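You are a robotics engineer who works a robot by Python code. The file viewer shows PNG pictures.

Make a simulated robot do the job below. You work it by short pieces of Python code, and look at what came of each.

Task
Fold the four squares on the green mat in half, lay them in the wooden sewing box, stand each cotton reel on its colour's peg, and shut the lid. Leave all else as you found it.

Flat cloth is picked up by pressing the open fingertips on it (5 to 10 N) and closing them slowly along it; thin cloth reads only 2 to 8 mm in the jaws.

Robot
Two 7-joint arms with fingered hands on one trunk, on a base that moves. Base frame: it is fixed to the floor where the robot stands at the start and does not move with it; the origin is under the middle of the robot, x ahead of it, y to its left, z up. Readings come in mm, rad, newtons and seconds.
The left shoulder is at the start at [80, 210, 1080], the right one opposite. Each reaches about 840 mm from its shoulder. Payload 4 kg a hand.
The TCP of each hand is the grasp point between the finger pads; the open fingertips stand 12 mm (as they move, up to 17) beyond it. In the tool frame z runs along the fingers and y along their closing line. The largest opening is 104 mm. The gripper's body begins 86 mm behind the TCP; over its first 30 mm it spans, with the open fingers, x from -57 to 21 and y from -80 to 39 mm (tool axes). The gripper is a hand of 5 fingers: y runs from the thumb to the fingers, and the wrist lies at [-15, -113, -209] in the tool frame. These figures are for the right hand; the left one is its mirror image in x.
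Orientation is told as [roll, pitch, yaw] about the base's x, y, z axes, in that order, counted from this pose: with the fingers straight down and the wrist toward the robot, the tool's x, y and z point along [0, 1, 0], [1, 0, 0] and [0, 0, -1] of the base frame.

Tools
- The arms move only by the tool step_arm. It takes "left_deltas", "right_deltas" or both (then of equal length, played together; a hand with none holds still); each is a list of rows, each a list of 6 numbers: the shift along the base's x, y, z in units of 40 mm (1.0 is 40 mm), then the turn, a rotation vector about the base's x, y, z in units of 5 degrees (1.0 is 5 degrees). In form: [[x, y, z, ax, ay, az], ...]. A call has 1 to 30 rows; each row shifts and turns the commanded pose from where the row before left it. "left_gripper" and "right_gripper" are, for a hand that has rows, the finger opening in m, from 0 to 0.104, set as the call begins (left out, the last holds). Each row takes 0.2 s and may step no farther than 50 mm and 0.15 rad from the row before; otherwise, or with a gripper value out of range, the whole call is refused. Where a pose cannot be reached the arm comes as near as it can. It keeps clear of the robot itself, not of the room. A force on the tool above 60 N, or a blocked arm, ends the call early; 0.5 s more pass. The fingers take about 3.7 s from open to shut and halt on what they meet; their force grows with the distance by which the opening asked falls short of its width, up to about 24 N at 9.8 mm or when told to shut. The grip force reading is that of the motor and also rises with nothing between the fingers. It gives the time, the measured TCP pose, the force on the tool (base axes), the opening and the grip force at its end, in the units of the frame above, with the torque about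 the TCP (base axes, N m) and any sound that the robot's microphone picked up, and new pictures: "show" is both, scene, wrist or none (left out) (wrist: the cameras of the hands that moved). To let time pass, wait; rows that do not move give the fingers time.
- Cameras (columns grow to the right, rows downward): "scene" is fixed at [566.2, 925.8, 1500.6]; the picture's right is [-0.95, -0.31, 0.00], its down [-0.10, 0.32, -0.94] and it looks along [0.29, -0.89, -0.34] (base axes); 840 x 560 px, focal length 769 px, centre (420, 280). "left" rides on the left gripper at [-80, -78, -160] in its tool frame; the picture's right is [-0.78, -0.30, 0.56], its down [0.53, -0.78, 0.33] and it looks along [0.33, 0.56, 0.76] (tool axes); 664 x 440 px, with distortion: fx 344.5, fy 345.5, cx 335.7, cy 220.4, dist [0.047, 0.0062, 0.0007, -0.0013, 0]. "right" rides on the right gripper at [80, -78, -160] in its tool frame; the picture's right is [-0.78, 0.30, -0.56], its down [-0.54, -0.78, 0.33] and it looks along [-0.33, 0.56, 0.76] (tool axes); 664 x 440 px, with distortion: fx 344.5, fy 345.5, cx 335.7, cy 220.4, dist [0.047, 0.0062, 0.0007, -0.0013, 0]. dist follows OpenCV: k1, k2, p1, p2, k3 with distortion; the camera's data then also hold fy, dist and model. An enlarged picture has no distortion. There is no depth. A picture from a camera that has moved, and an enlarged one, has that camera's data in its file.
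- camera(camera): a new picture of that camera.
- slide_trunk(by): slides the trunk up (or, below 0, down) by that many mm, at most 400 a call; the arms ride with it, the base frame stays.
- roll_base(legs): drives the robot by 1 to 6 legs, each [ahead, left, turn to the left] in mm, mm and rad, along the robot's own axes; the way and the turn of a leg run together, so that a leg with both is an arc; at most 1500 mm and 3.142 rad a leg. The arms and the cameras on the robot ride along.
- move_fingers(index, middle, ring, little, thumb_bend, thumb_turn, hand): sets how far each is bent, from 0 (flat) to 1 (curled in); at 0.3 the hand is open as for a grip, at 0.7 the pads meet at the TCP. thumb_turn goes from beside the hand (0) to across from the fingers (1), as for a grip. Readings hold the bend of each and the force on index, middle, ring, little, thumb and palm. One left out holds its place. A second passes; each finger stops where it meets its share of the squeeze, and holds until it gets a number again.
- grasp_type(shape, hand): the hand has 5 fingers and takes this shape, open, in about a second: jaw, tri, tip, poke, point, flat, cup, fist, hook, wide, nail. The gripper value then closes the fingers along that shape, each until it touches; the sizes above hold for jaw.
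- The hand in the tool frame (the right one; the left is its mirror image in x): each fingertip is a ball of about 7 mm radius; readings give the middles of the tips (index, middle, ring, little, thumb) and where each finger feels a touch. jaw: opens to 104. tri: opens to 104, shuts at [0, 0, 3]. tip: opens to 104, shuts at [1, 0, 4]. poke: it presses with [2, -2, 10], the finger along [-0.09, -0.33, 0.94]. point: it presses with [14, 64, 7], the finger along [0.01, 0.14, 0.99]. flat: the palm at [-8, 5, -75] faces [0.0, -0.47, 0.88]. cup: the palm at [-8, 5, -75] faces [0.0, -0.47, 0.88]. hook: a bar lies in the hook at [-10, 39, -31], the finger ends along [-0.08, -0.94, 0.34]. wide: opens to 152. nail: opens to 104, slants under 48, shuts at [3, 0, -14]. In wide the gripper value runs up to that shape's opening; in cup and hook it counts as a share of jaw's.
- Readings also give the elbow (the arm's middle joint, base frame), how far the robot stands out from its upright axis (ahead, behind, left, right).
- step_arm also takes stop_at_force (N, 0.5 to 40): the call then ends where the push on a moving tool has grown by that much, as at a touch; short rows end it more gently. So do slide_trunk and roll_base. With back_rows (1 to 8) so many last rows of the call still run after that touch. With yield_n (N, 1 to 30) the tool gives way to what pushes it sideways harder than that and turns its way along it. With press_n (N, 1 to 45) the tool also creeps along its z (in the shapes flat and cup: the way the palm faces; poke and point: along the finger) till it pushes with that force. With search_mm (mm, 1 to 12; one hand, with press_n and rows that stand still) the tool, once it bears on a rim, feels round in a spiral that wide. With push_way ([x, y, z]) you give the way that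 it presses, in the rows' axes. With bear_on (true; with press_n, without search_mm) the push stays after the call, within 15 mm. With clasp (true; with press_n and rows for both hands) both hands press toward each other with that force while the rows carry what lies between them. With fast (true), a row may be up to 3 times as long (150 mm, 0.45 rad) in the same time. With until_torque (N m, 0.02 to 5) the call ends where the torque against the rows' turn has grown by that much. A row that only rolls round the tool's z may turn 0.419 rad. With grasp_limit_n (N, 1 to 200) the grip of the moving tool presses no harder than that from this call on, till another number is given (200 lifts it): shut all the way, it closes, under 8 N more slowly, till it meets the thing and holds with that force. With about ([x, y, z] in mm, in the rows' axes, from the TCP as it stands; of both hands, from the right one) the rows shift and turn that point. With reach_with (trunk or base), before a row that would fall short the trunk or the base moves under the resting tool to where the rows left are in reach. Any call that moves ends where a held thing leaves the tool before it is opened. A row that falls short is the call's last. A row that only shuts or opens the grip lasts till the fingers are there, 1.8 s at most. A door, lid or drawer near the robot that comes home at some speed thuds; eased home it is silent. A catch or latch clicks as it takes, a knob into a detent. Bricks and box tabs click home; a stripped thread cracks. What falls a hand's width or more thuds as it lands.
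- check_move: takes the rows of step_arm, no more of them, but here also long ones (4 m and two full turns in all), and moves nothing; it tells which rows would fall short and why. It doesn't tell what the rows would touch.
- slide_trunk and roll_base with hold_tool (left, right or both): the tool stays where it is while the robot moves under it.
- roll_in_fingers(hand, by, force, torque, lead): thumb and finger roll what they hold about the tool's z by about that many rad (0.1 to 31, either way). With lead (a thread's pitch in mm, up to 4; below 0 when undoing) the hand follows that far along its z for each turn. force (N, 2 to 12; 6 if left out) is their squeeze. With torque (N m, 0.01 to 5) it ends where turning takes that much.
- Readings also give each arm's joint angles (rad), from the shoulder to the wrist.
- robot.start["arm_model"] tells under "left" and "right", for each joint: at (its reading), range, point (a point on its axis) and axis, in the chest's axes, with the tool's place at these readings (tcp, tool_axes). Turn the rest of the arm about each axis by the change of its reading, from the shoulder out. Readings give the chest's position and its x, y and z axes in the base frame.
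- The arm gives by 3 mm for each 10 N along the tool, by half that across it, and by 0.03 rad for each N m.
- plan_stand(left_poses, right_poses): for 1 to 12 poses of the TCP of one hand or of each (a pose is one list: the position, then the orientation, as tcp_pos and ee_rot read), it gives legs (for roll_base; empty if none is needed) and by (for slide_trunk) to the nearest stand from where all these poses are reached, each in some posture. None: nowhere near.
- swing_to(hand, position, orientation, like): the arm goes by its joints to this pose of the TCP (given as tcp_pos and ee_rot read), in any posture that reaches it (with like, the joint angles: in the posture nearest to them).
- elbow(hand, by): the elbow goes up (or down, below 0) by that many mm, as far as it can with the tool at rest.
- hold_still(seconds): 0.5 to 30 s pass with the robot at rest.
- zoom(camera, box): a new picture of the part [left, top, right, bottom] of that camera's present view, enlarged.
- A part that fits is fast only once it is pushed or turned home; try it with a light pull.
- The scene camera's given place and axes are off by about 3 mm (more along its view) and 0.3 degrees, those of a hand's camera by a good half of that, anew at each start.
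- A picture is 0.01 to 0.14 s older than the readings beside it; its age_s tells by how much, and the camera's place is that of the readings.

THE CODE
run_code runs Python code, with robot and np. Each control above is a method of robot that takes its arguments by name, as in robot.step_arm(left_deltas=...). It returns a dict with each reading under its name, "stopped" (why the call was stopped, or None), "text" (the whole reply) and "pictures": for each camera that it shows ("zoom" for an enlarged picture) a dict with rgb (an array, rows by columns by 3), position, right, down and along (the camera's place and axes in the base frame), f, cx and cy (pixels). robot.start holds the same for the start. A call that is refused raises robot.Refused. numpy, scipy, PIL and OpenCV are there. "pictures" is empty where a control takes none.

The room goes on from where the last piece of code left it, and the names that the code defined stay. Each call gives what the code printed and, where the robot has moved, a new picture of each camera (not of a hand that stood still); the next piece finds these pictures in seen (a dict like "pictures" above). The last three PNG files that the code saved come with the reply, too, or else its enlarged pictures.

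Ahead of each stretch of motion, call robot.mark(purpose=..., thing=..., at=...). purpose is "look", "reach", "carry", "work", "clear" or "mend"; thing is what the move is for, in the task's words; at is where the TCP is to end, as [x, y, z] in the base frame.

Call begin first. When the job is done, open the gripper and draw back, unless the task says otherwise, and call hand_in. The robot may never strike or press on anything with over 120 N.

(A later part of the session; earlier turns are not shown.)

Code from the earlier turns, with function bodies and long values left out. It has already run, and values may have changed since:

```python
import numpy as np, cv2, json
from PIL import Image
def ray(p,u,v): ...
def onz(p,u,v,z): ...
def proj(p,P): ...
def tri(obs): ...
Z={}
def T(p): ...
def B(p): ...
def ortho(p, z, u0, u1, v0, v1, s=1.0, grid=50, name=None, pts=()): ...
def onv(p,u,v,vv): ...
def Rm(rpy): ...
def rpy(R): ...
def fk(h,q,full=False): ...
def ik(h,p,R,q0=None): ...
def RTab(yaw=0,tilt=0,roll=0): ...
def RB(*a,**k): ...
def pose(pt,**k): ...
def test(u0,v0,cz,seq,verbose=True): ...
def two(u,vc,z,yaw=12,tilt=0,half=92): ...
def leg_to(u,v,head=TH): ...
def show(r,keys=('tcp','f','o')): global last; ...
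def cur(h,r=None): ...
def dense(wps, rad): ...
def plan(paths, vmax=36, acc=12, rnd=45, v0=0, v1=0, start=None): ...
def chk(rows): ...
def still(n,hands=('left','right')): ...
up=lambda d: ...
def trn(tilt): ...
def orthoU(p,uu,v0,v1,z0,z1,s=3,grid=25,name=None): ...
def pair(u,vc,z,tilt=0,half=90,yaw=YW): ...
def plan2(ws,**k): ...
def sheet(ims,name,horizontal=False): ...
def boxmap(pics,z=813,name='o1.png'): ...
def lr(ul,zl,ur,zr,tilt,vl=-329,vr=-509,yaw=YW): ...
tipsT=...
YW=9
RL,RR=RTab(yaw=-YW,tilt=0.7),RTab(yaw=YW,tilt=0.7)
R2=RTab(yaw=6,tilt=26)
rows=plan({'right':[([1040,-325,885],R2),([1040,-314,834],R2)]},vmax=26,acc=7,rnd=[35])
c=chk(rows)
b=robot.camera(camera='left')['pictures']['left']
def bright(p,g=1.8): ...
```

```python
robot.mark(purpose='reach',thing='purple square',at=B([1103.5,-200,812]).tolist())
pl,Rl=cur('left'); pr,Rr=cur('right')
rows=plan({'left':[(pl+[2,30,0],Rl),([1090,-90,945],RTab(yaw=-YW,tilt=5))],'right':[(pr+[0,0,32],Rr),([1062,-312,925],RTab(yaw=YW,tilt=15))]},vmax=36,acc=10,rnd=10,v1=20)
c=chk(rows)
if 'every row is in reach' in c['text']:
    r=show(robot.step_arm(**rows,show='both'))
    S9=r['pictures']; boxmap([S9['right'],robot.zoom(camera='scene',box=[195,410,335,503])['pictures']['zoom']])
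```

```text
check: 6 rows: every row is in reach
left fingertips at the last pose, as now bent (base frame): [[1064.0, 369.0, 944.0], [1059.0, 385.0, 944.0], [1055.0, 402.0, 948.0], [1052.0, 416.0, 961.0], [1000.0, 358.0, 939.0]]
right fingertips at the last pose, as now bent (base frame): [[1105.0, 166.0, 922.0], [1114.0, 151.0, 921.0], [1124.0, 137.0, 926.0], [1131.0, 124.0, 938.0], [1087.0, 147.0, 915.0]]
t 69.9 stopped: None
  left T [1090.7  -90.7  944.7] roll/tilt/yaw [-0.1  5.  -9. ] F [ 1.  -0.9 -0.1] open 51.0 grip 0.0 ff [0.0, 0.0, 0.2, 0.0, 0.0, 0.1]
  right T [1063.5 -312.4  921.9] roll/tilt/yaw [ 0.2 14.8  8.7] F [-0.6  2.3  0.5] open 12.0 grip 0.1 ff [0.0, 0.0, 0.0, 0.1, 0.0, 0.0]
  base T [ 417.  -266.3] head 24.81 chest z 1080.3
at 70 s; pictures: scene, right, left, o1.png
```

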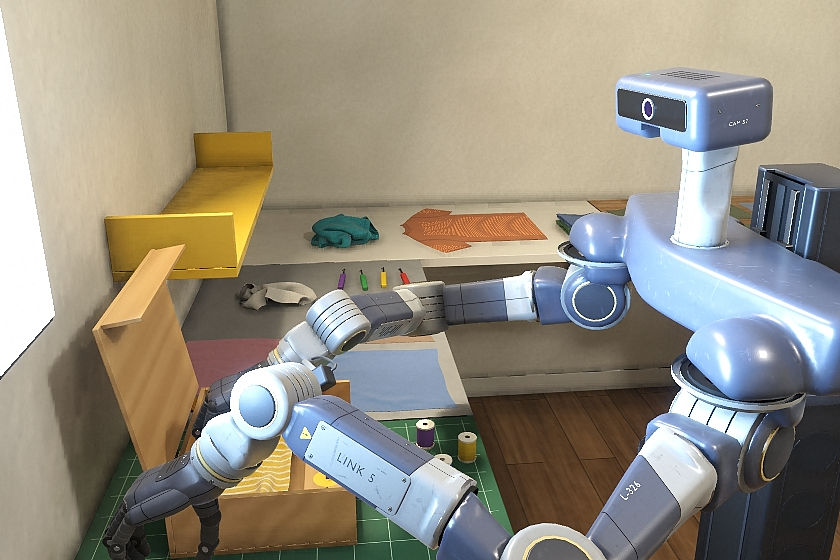

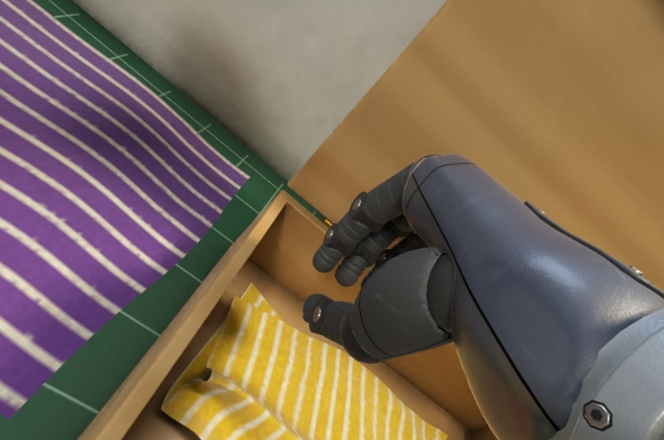

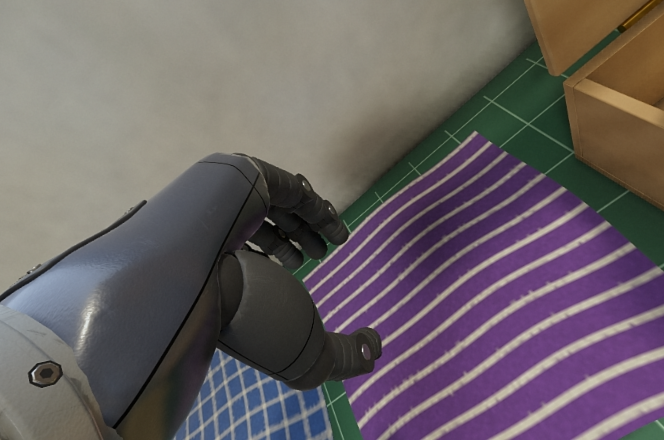

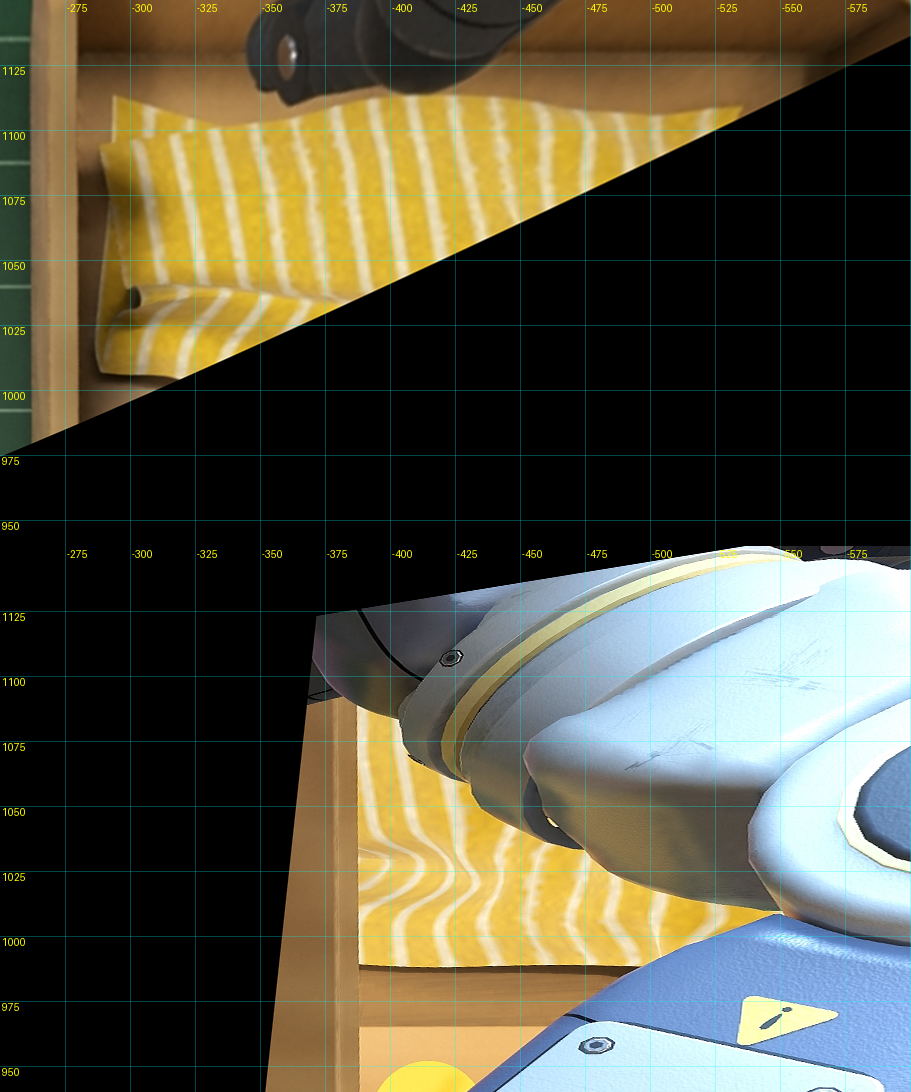

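```python
gl,gr=np.array([1106.5,-15.]),np.array([1103.5,-199.])
rows=plan({'left':[([1100,-10,925],RL),([*gl,822],RL)],'right':[([1072,-192,935],RR),([*gr,822],RR)]},vmax=30,acc=8,rnd=30)
print(plan.pts['right'].round(0))
c=chk(rows)
def press_at(tl,tr,n=6.5,dz=-5):
    rows={}
    for h,t in (('left',tl),('right',tr)):
        d=np.array(t[:2])-cur(h)[0][:2]
        rows[h+'_deltas']=[up([d[0],d[1],dz])]+[[0]*6]*4
    return show(robot.step_arm(**rows,press_n=n,show='wrist'))
if 'every row is in reach' in c['text']:
    r=show(robot.step_arm(**rows,right_gripper=0.05))
    r=press_at(gl,gr); S10=r['pictures']; print(r['left_fingertips'],r['right_fingertips'],r['left_moment'],r['right_moment'])
    def matmap(S,u0,u1,v0,v1,name='o1.png',z=803):
        pts=list(tipsT('left')[[0,1,2,4]])+list(tipsT('right')[[0,1,2,4]])
        sheet([ortho(S[h],z,u0,u1,v0,v1,s=2.5,grid=25,pts=pts) for h in ('left','right')],name,True)
    matmap(S10,960,1260,-270,50)
```

```text
[[1063. -312.  922.]
 [1064. -307.  922.]
 [1065. -294.  924.]
 [1066. -273.  926.]
 [1068. -244.  929.]
 [1070. -215.  932.]
 [1077. -194.  916.]
 [1085. -195.  888.]
 [1093. -197.  860.]
 [1098. -198.  840.]
 [1102. -199.  827.]
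 [1104. -199.  822.]]
check: 11 rows: every row is in reach
left fingertips at the last pose, as now bent (base frame): [[1047.0, 444.0, 818.0], [1042.0, 461.0, 818.0], [1039.0, 477.0, 822.0], [1037.0, 491.0, 835.0], [982.0, 433.0, 819.0]]
right fingertips at the last pose, as now bent (base frame): [[1094.0, 285.0, 818.0], [1104.0, 271.0, 818.0], [1114.0, 257.0, 822.0], [1124.0, 246.0, 834.0], [1075.0, 265.0, 819.0]]
t 73.3 stopped: None
  left T [1105.7  -14.7  822.4] roll/tilt/yaw [-0.1  0.6 -9.1] F [ 0.8  0.4 -0.2] open 51.0 grip 0.1 ff [0.0, 0.0, 0.1, 0.1, 0.1, 0.1]
  right T [1102.6 -198.8  821.8] roll/tilt/yaw [-0.2  1.   9. ] F [-0.5  1.5 -1.4] open 49.3 grip 0.1 ff [0.0, 0.1, 0.1, 0.1, 0.0, 0.0]
  base T [ 417.  -266.3] head 24.81 chest z 1081.1
t 74.5 stopped: None
  left T [1106.5  -15.2  812. ] roll/tilt/yaw [-0.1  0.5 -9.1] F [ 0.1 -0.6  7.6] open 51.0 grip 0.1 ff [0.0, 0.0, 0.1, 0.0, 0.0, 0.0]
  right T [1103.  -198.5  812.8] roll/tilt/yaw [-0.1  0.9  9. ] F [-0.   1.4  6.9] open 49.3 grip 0.0 ff [0.0, 0.0, 0.1, 0.0, 0.0, 0.0]
  base T [ 416.9 -266.4] head 24.81 chest z 1081.3
[[-5.7, 32.1, 4.3], [11.9, 31.7, 4.2], [27.7, 33.0, 0.0], [42.8, 35.2, -13.1], [0.6, -32.6, 3.4]] [[5.7, 31.5, 3.7], [-11.6, 32.4, 4.2], [-27.7, 32.9, -0.6], [-43.5, 35.2, -12.5], [-0.3, -32.7, 2.7]] [-0.2, 0.29, 0.0] [-0.26, 0.08, -0.06]
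at 75 s; pictures: scene, right, left, o1.png
```

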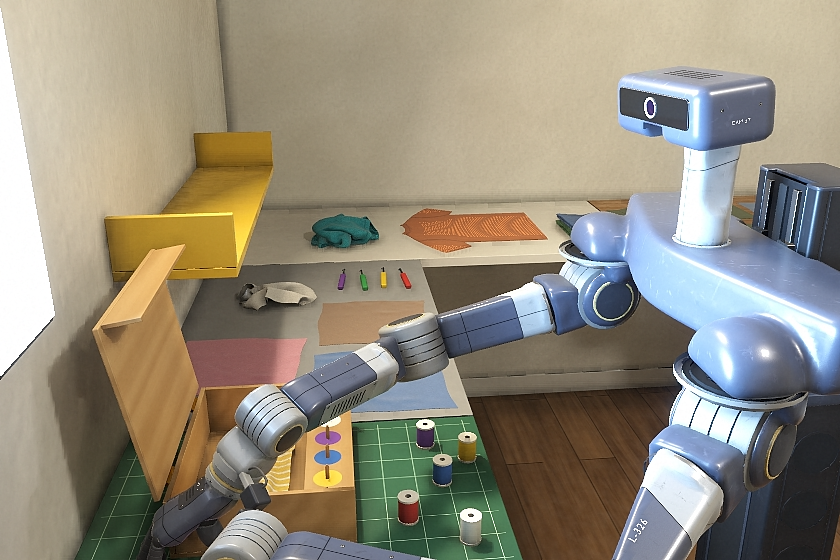

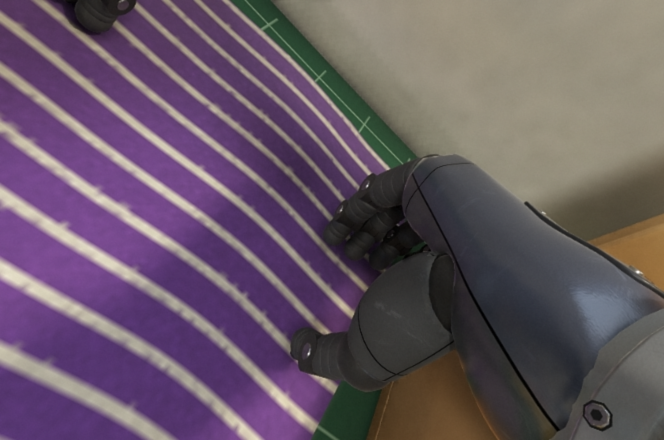

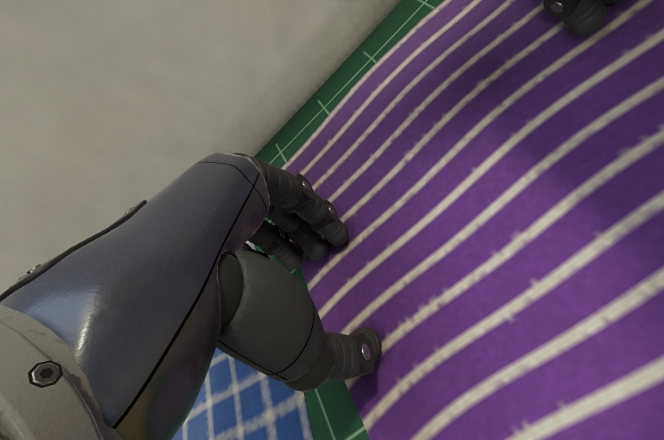

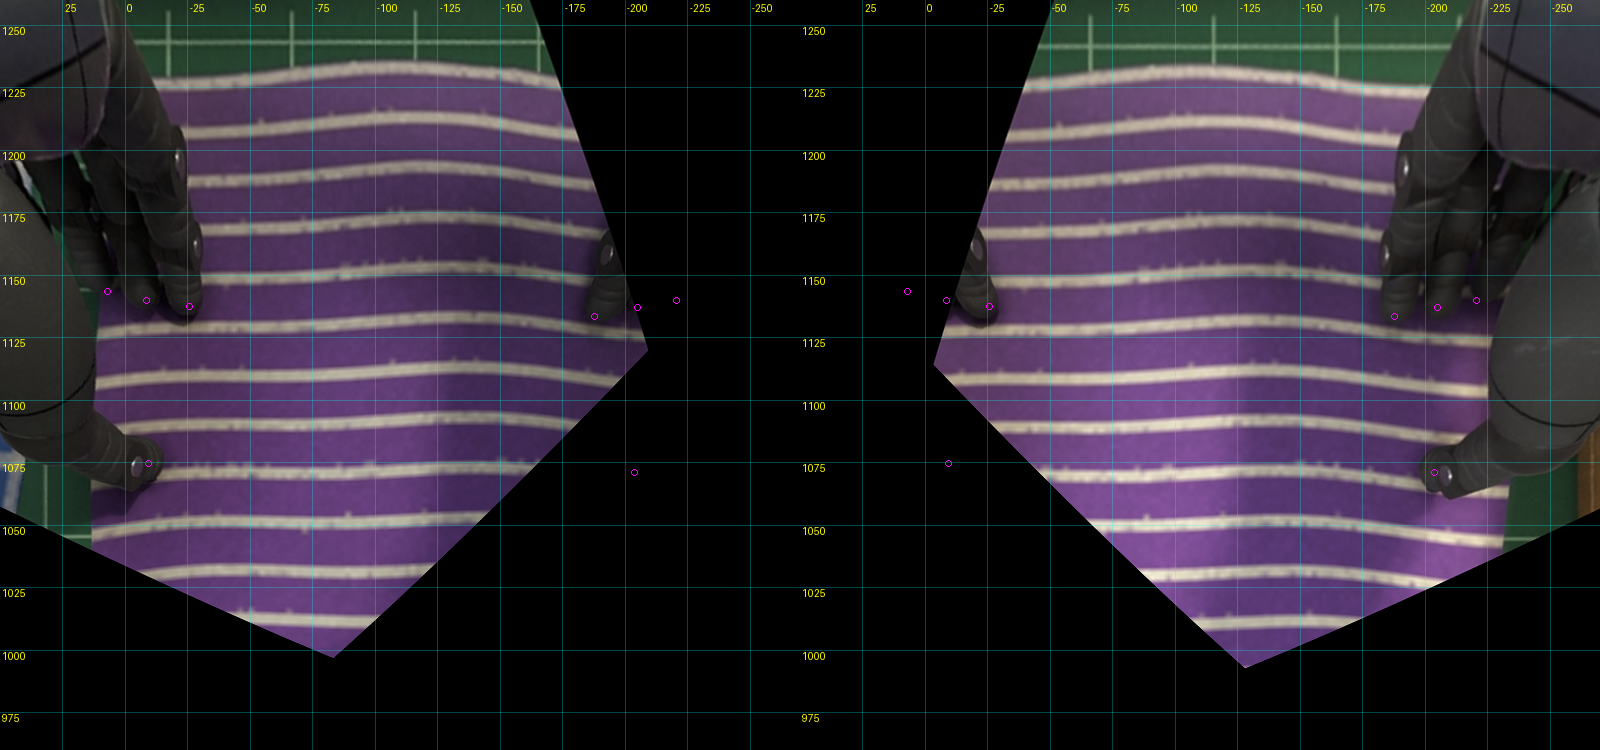

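```python
robot.mark(purpose='work',thing='purple square (fold in half)',at=B([*gr,812]).tolist())
r=show(robot.step_arm(left_deltas=[[0,0,0]+trn(-0.3)]+[[0]*6]*6,right_deltas=[[0,0,0]+trn(-0.5)]+[[0]*6]*6,press_n=6.5,left_gripper=0.02,right_gripper=0.02,show='wrist'))
print(r['left_fingertips'],r['right_fingertips'],T(r['left_moment']),T(r['right_moment']))
S11=r['pictures']; matmap(S11,960,1260,-270,50)
```

```text
t 76.4 stopped: None
  left T [1107.9  -15.2  810.7] roll/tilt/yaw [-0.2  0.7 -9.1] F [ 3.3 -0.9  8.5] open 10.1 grip 1.3 ff [0.0, 0.0, 0.0, 0.1, 0.0, 0.1]
  right T [1105.1 -198.9  811. ] roll/tilt/yaw [0.2 1.  9. ] F [2.1 1.8 7.5] open 12.0 grip 1.6 ff [1.4, 0.0, 0.0, 0.0, 0.0, 0.1]
  base T [ 417.1 -266.3] head 24.81 chest z 1081.3
[[-5.8, 8.2, 3.2], [10.7, 9.6, 2.8], [28.0, 5.7, 0.8], [42.8, 7.6, -12.4], [-1.8, -8.0, 1.0]] [[6.1, 8.7, 2.7], [-10.8, 10.4, 2.3], [-27.3, 7.0, -0.4], [-43.1, 8.4, -11.6], [-0.3, -8.1, 1.2]] [-0.15  0.17 -0.04] [-0.1  -0.25 -0.19]
at 77 s; pictures: scene, right, left, o1.png
```

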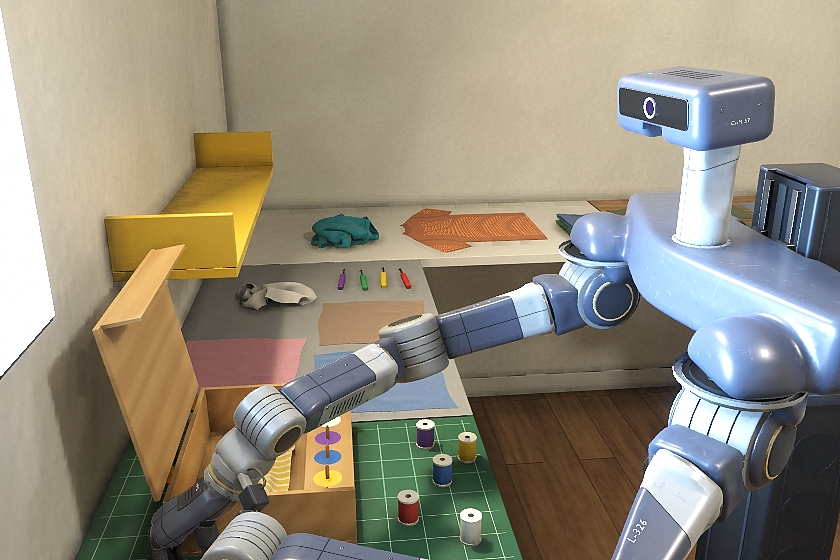

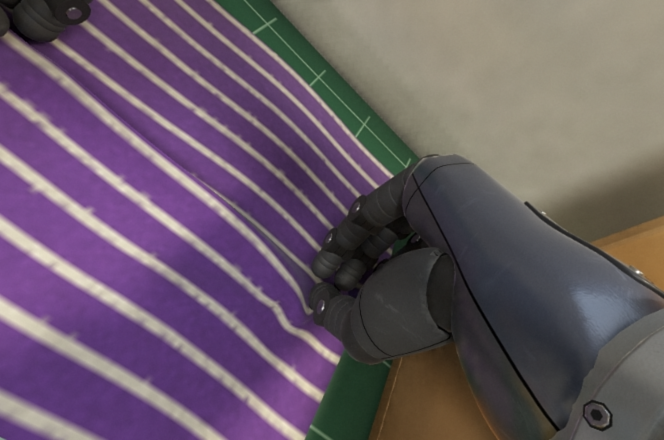

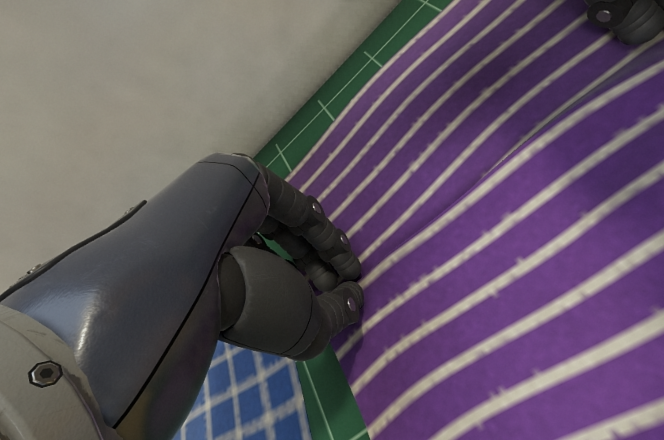

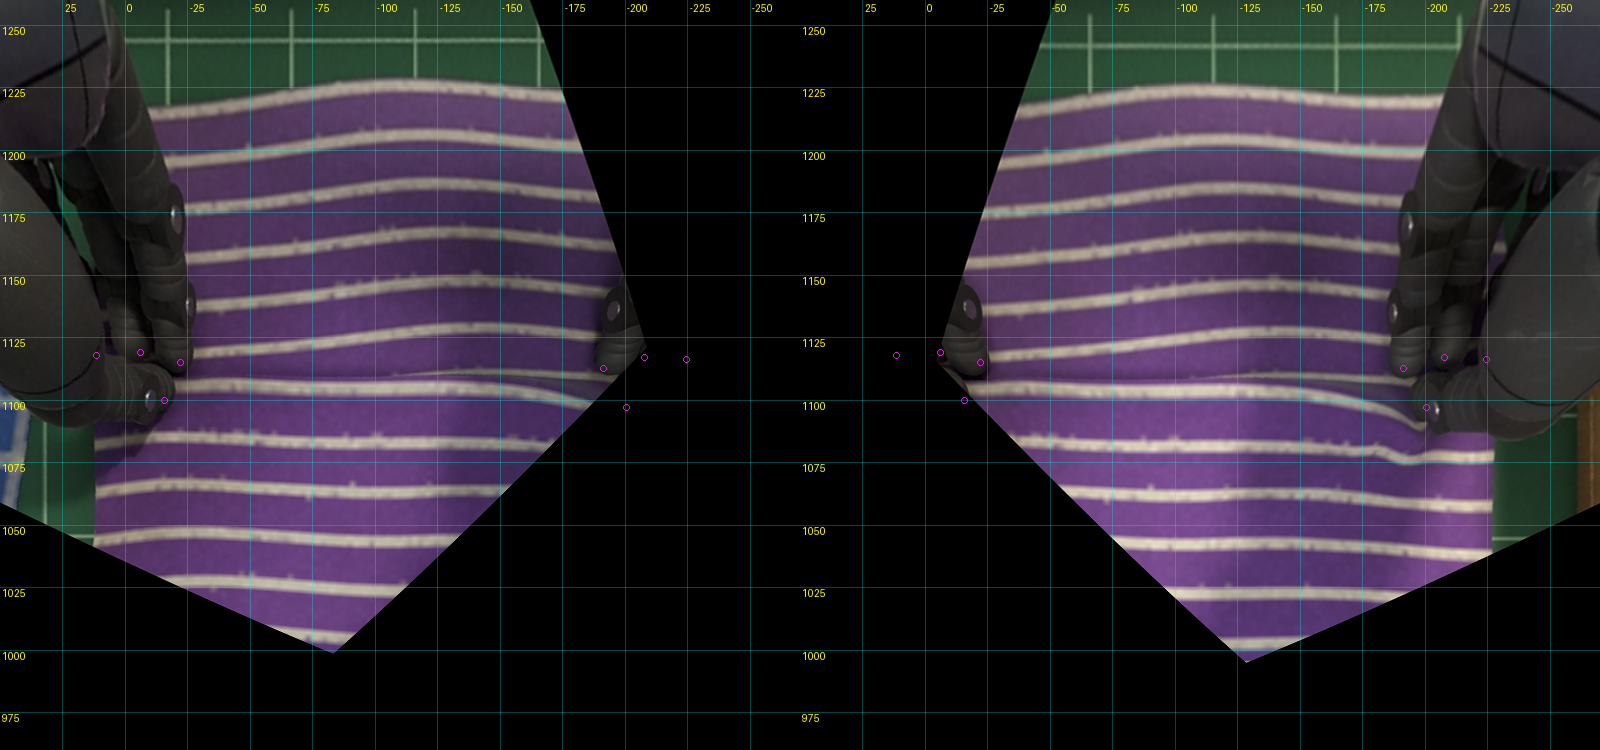

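```python
r=show(robot.step_arm(**still(4),press_n=6,left_gripper=0.0,right_gripper=0.0,grasp_limit_n=12,show='wrist'))
print(r['left_fingertips'],r['right_fingertips'])
S12=r['pictures']; matmap(S12,960,1260,-270,50)
a=robot.zoom(camera='left',box=[280,210,440,340])['pictures']['zoom'];b=robot.zoom(camera='right',box=[250,220,410,350])['pictures']['zoom']
sheet([Image.fromarray(bright(a,1.5)['rgb']),Image.fromarray(bright(b,1.5)['rgb'])],'z.png',True)
```

```text
t 78.0 stopped: stopped in row 4 (left hand): the held thing left the tool; the commanded pose is now the measured one
  left T [1108.5  -15.6  812.6] roll/tilt/yaw [-0.2  0.8 -9.1] F [ 3.2 -0.5  1.9] open 0.0 grip 0.3 ff [0.1, 0.0, 0.0, 0.1, 0.0, 0.1]
  right T [1105.8 -199.1  811.4] roll/tilt/yaw [0.2 1.1 9. ] F [-0.3  0.9 -0.4] open 6.2 grip 12.7 ff [0.0, 0.0, 0.1, 0.1, 0.0, 0.0]
  base T [ 416.9 -266.4] head 24.81 chest z 1081.0
[[-5.8, 9.1, 3.9], [11.8, 0.9, 4.5], [28.2, -1.2, 1.0], [42.8, 1.8, -12.5], [0.1, -3.8, 3.1]] [[5.1, 6.7, 2.1], [-11.2, 5.7, 2.6], [-28.1, 4.4, 0.5], [-43.2, 4.6, -11.4], [0.0, -0.4, -0.6]]
at 78 s; pictures: scene, right, left, o1.png, z.png
```

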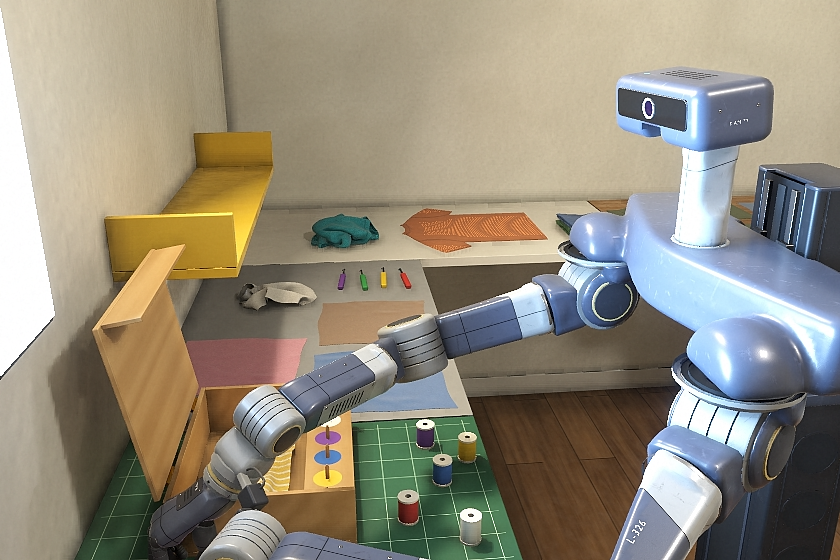

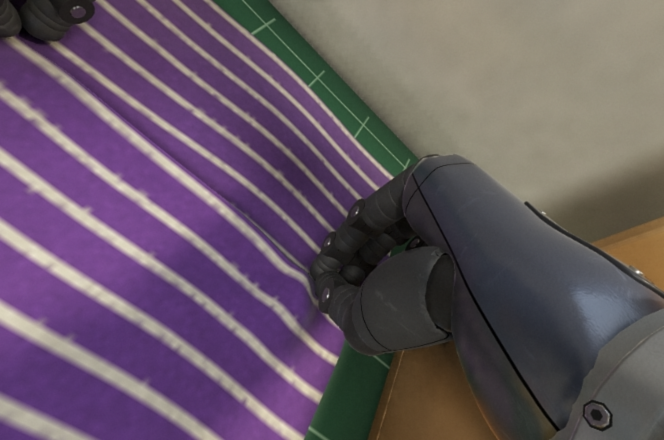

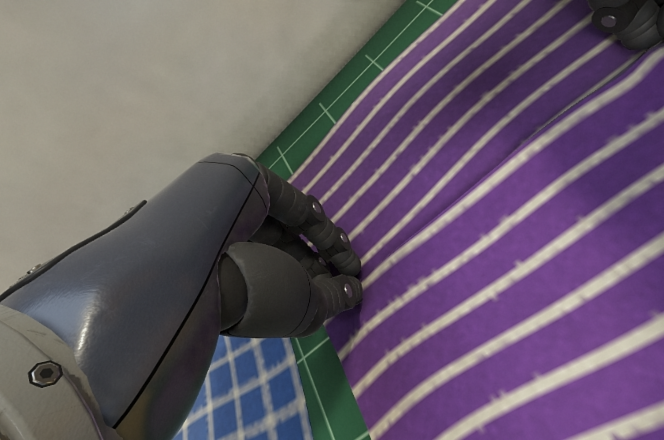

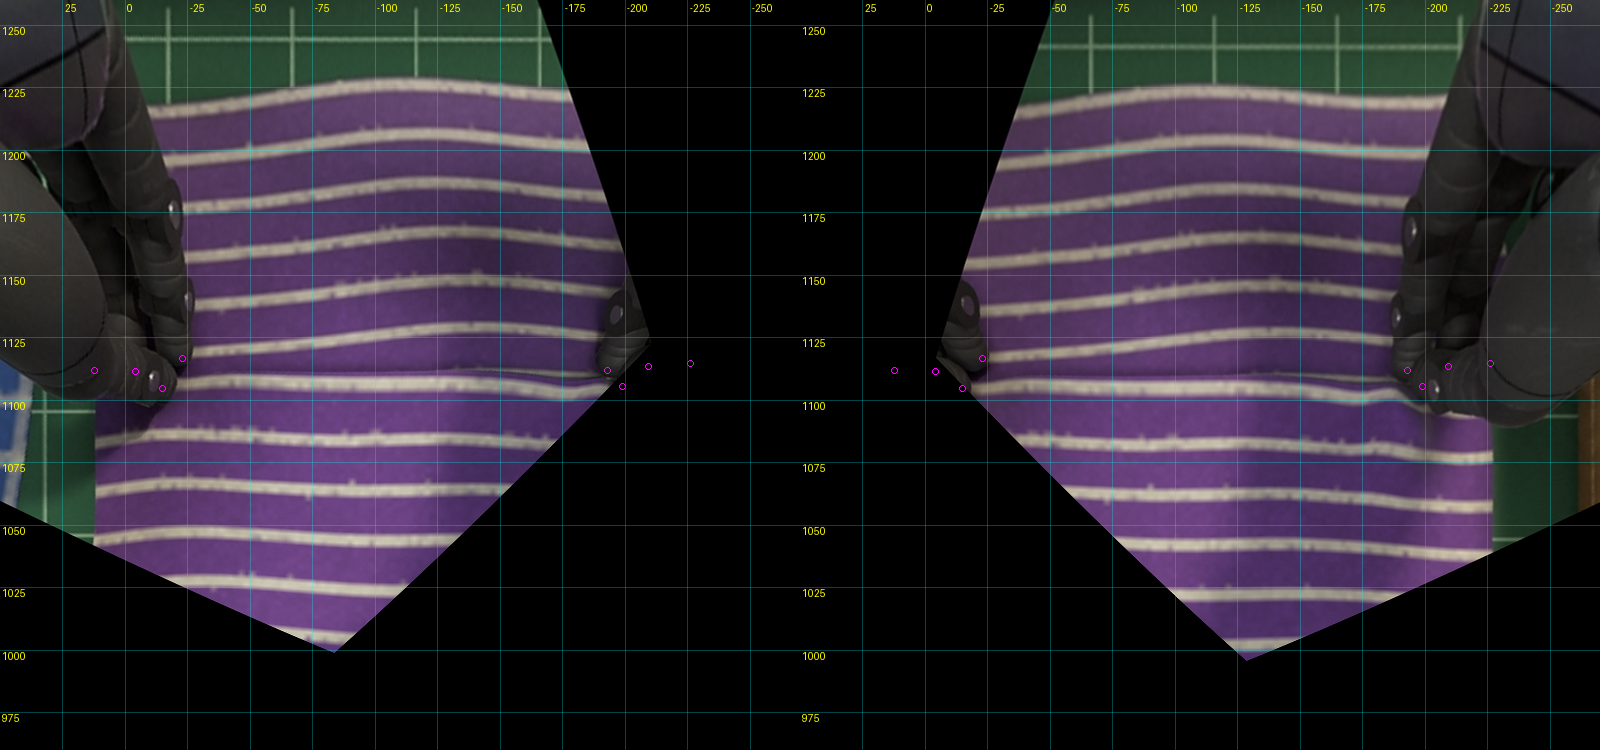

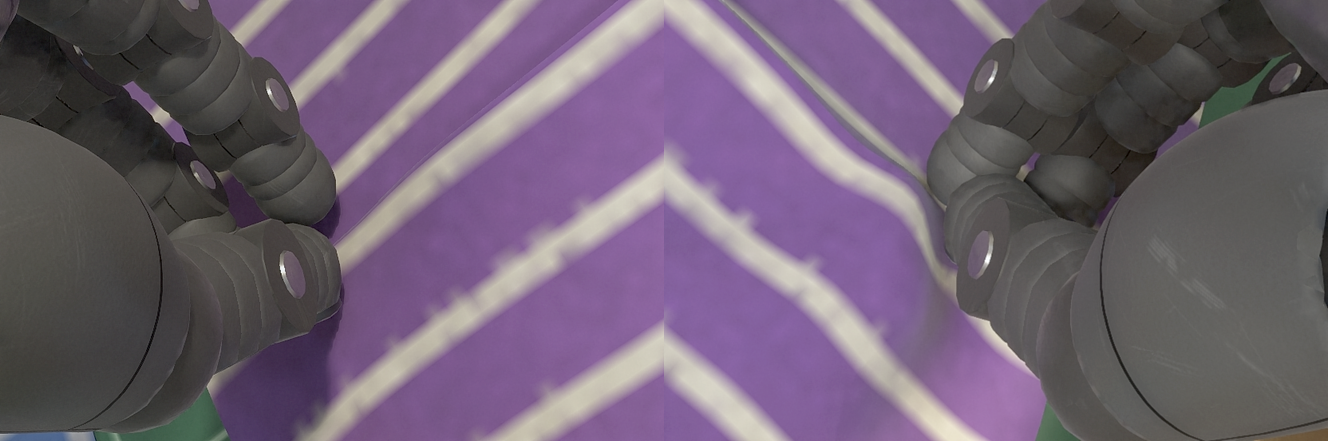

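```python
robot.mark(purpose='mend',thing='purple square',at=B([1108,-17,812]).tolist())
r=show(robot.step_arm(left_deltas=[up([0,0,10]),up([0,-1.5,4])]+[[0]*6]*6+[up([0,0,-4]),up([0,0,-4])],left_gripper=0.056))
m0=T(r['left_moment'])
r=show(robot.step_arm(left_deltas=[up([1108-cur('left')[0][0],0,-4])]+[[0]*6]*4,press_n=5.5,show='wrist')); print(r['left_fingertips'],m0,T(r['left_moment']))
S13={'left':r['pictures']['left'],'right':robot.camera(camera='right')['pictures']['right']}; matmap(S13,960,1260,-270,50)
```

```text
t 81.4 stopped: None
  left T [1108.2  -17.4  817.3] roll/tilt/yaw [-0.3  0.7 -9.1] F [0.4 0.1 0.1] open 55.7 grip 0.1 ff [0.0, 0.0, 0.0, 0.0, 0.0, 0.0]
  right T [1105.9 -199.1  811.4] roll/tilt/yaw [0.1 1.  8.9] F [-0.5  0.8  0.1] open 5.6 grip 11.6 ff [0.0, 0.0, 0.0, 0.0, 0.1, 0.0]
  base T [ 417.  -266.3] head 24.81 chest z 1081.1
t 82.7 stopped: None
  left T [1108.6  -17.6  811.9] roll/tilt/yaw [-0.2  0.6 -9.1] F [-0.9 -0.3  5.4] open 56.0 grip 0.2 ff [0.1, 0.1, 0.0, 0.1, 0.1, 0.1]
  right T [1105.6 -199.4  811.4] roll/tilt/yaw [0.2 1.  8.9] F [-0.5  0.1  0.2] open 5.6 grip 11.7 ff [0.0, 0.1, 0.0, 0.1, 0.0, 0.0]
  base T [ 417.  -266.3] head 24.81 chest z 1081.2
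[[-5.9, 34.9, 3.6], [11.1, 34.3, 4.2], [26.9, 35.4, 1.5], [42.4, 38.1, -12.6], [-0.1, -36.8, 2.2]] [0.1  0.29 0.  ] [0.09 0.25 0.12]
at 83 s; pictures: scene, left, o1.png
```

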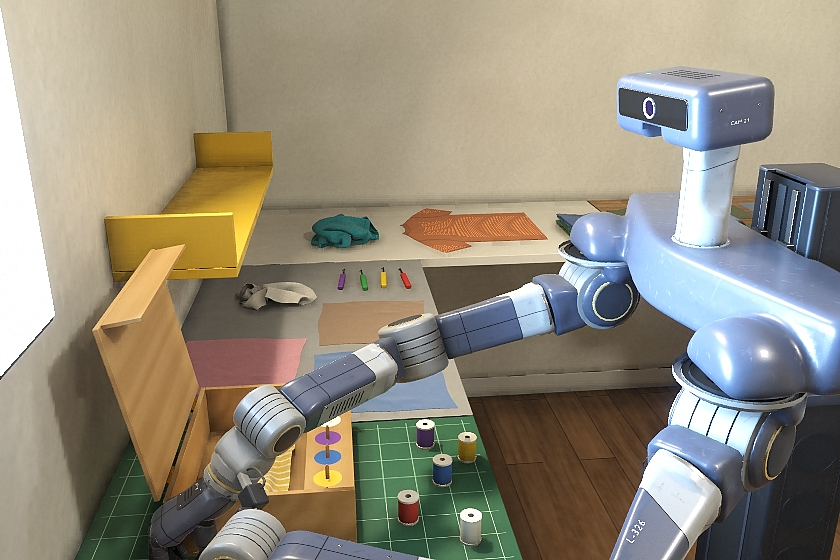

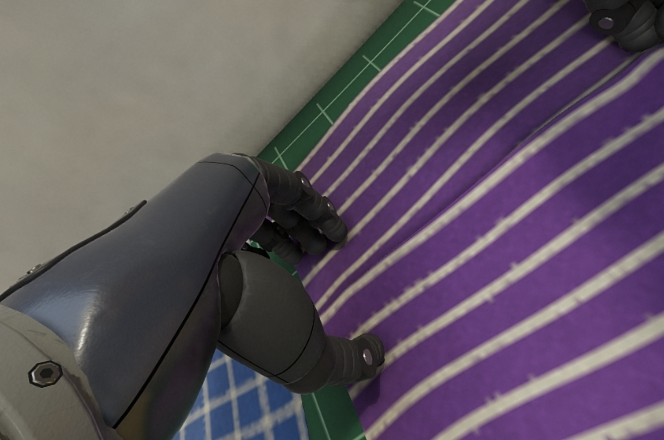

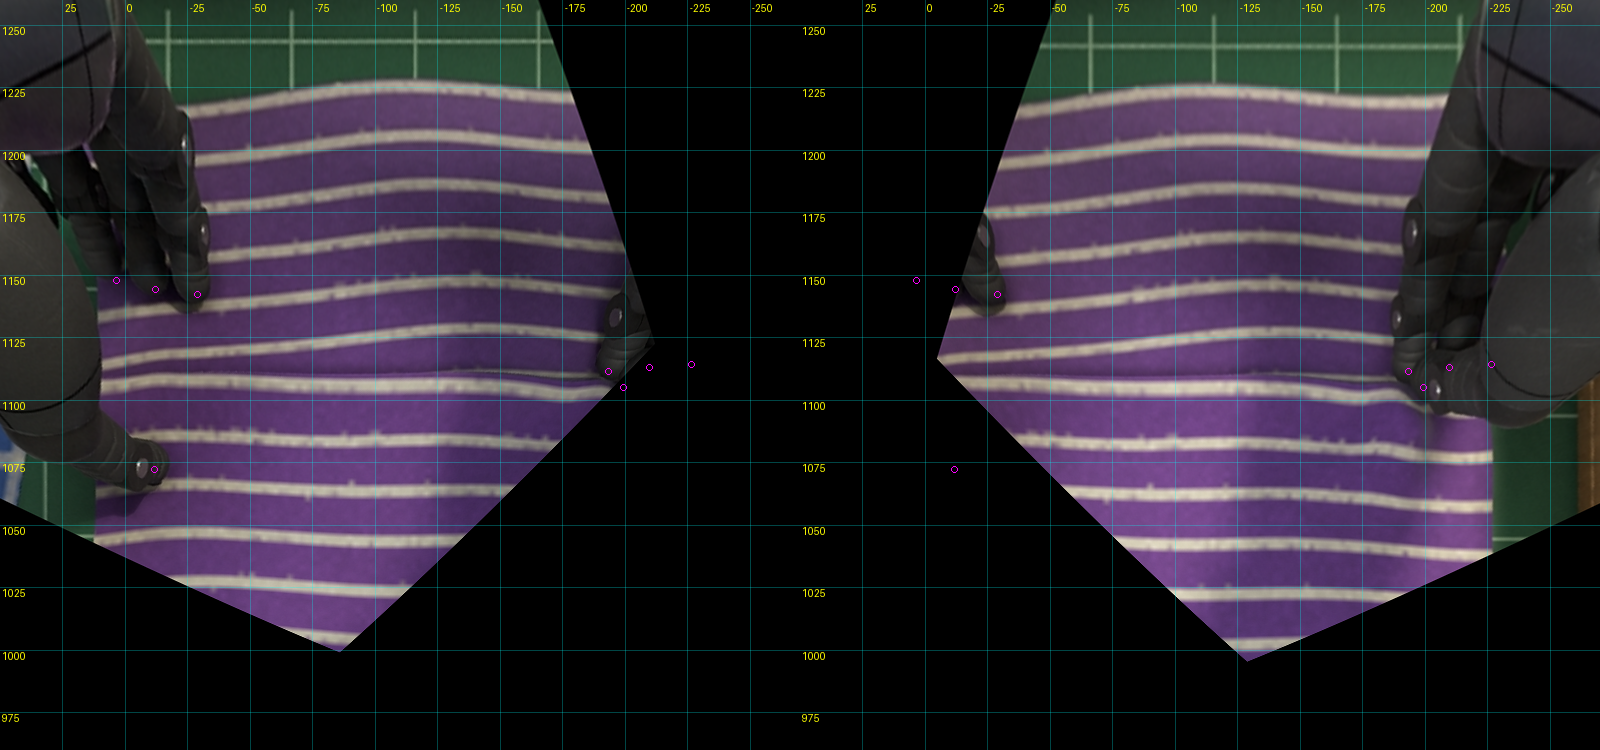

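```python
for o in (0.048,0.040,0.032):
    r=robot.step_arm(left_deltas=[[0]*6],press_n=5.5,left_gripper=o,grasp_limit_n=200); last=r
    print(r['t'],r['stopped'],r['left_opening'],r['left_grip_force'],T(r['left_force']).round(1),cur('left')[0].round(1),r['left_fingertips'])
S13={h:robot.camera(camera=h)['pictures'][h] for h in ('left','right')}; matmap(S13,960,1260,-270,50)
```

```text
83.8 stopped in row 1 (left hand): the held thing left the tool; the commanded pose is now the measured one 46.8 0.0 [ 1.9 -1.   1.3] [1110.6  -18.   812.1] [[-6.4, 34.8, 4.4], [10.9, 30.4, 3.6], [26.8, 32.0, 1.2], [43.5, 32.9, -13.1], [-0.5, -29.1, 2.7]]
85.3 None 25.2 1.1 [ 2.9 -0.3  6.1] [1110.9  -18.4  811.1] [[-6.1, 17.1, 2.3], [10.9, 20.8, 2.9], [27.4, 14.5, 0.8], [43.6, 17.3, -13.0], [-1.1, -14.1, 2.3]]
86.6 None 32.8 0.0 [ 3.4 -1.7  7.4] [1111.1  -18.1  812.1] [[-6.7, 25.4, 3.7], [10.7, 23.5, 4.5], [26.8, 24.0, 0.6], [43.2, 25.7, -11.7], [0.1, -23.3, 3.5]]
at 87 s; pictures: scene, left, o1.png
```

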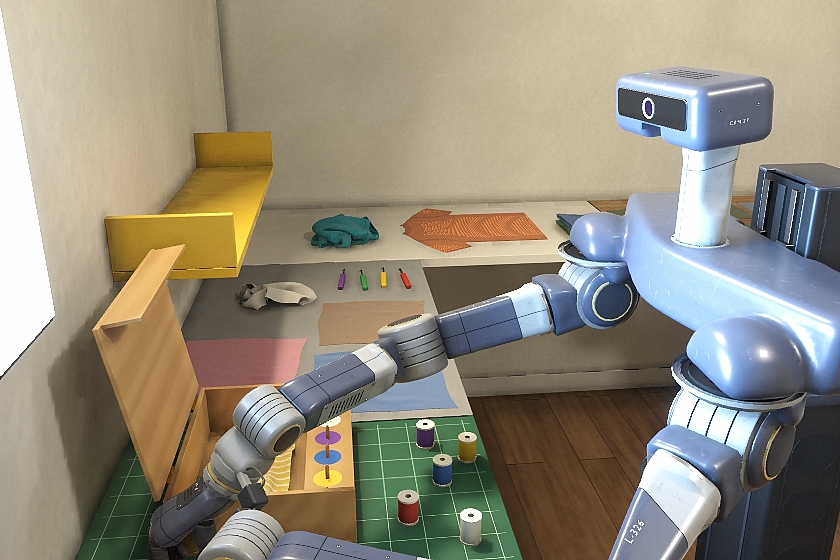

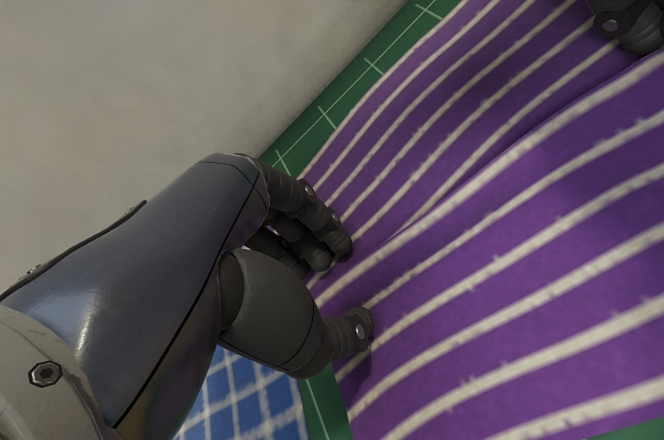

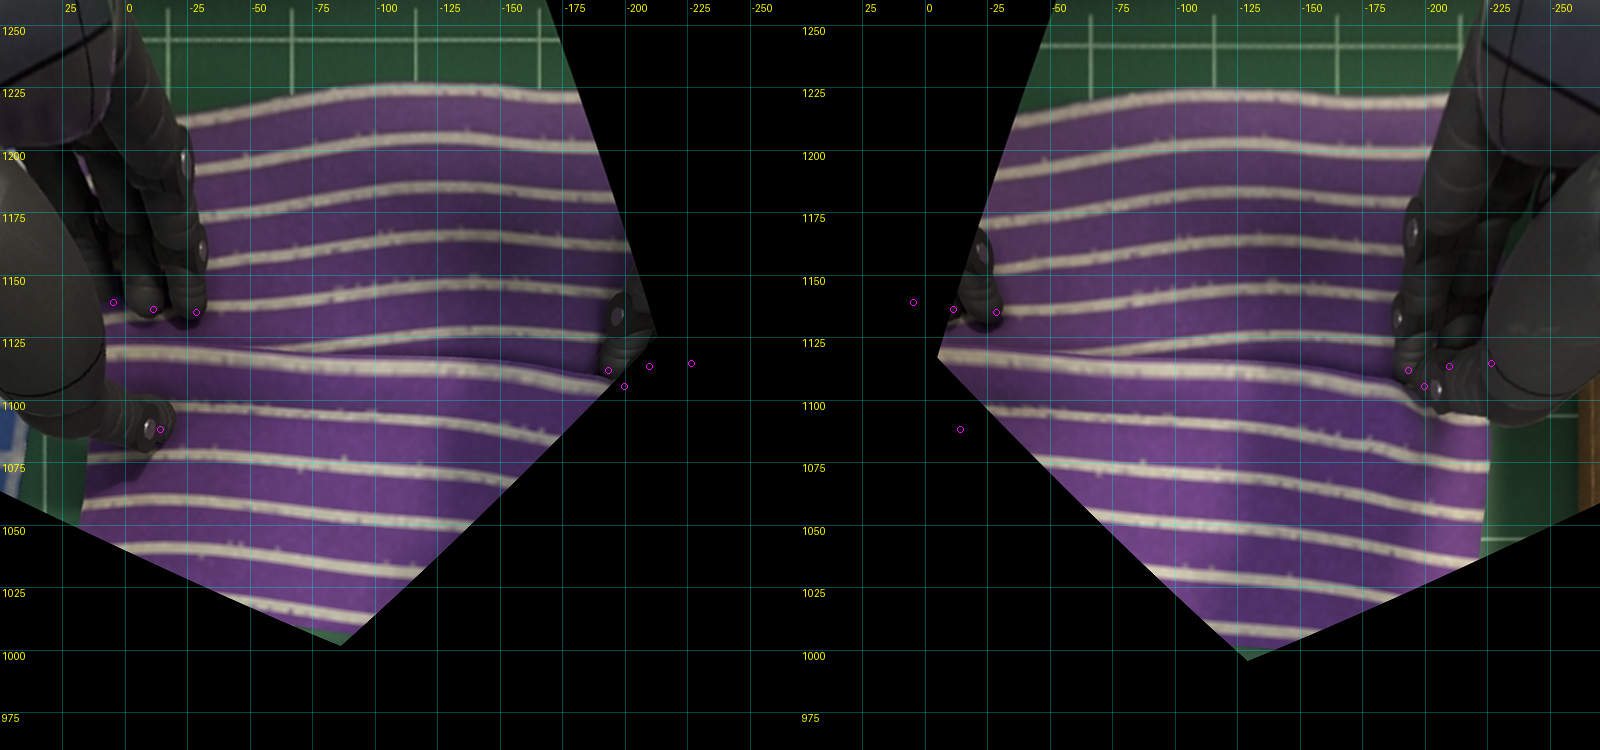

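```python
r=show(robot.step_arm(left_deltas=[up([-1,0,0.5])]+[[0]*6]*7,press_n=3,left_gripper=0.0,grasp_limit_n=14)); print(r['left_fingertips'])
S13={h:robot.camera(camera=h)['pictures'][h] for h in ('left','right')}; matmap(S13,960,1260,-270,50)
a=robot.zoom(camera='left',box=[280,210,440,340])['pictures']['zoom'];b=robot.zoom(camera='right',box=[250,220,410,350])['pictures']['zoom']
sheet([Image.fromarray(bright(a,1.5)['rgb']),Image.fromarray(bright(b,1.5)['rgb'])],'z.png',True)
```

```text
t 88.7 stopped: None
  left T [1107.6  -18.5  813. ] roll/tilt/yaw [-0.3  0.6 -9.1] F [-0.9 -0.7  4.3] open 0.0 grip 14.1 ff [0.0, 0.0, 0.0, 0.0, 4.7, 0.0]
  right T [1105.7 -199.4  811.7] roll/tilt/yaw [0.1 1.  9. ] F [-0.7 -0.6 -1.6] open 5.6 grip 11.9 ff [0.0, 0.0, 0.1, 0.1, 0.0, 0.0]
  base T [ 417.1 -266.3] head 24.81 chest z 1081.2
[[-1.7, 2.7, 4.7], [9.8, -0.4, 3.8], [27.9, 0.0, 0.9], [41.6, 2.1, -12.0], [1.2, -10.0, 3.9]]
at 89 s; pictures: scene, left, o1.png, z.png
```

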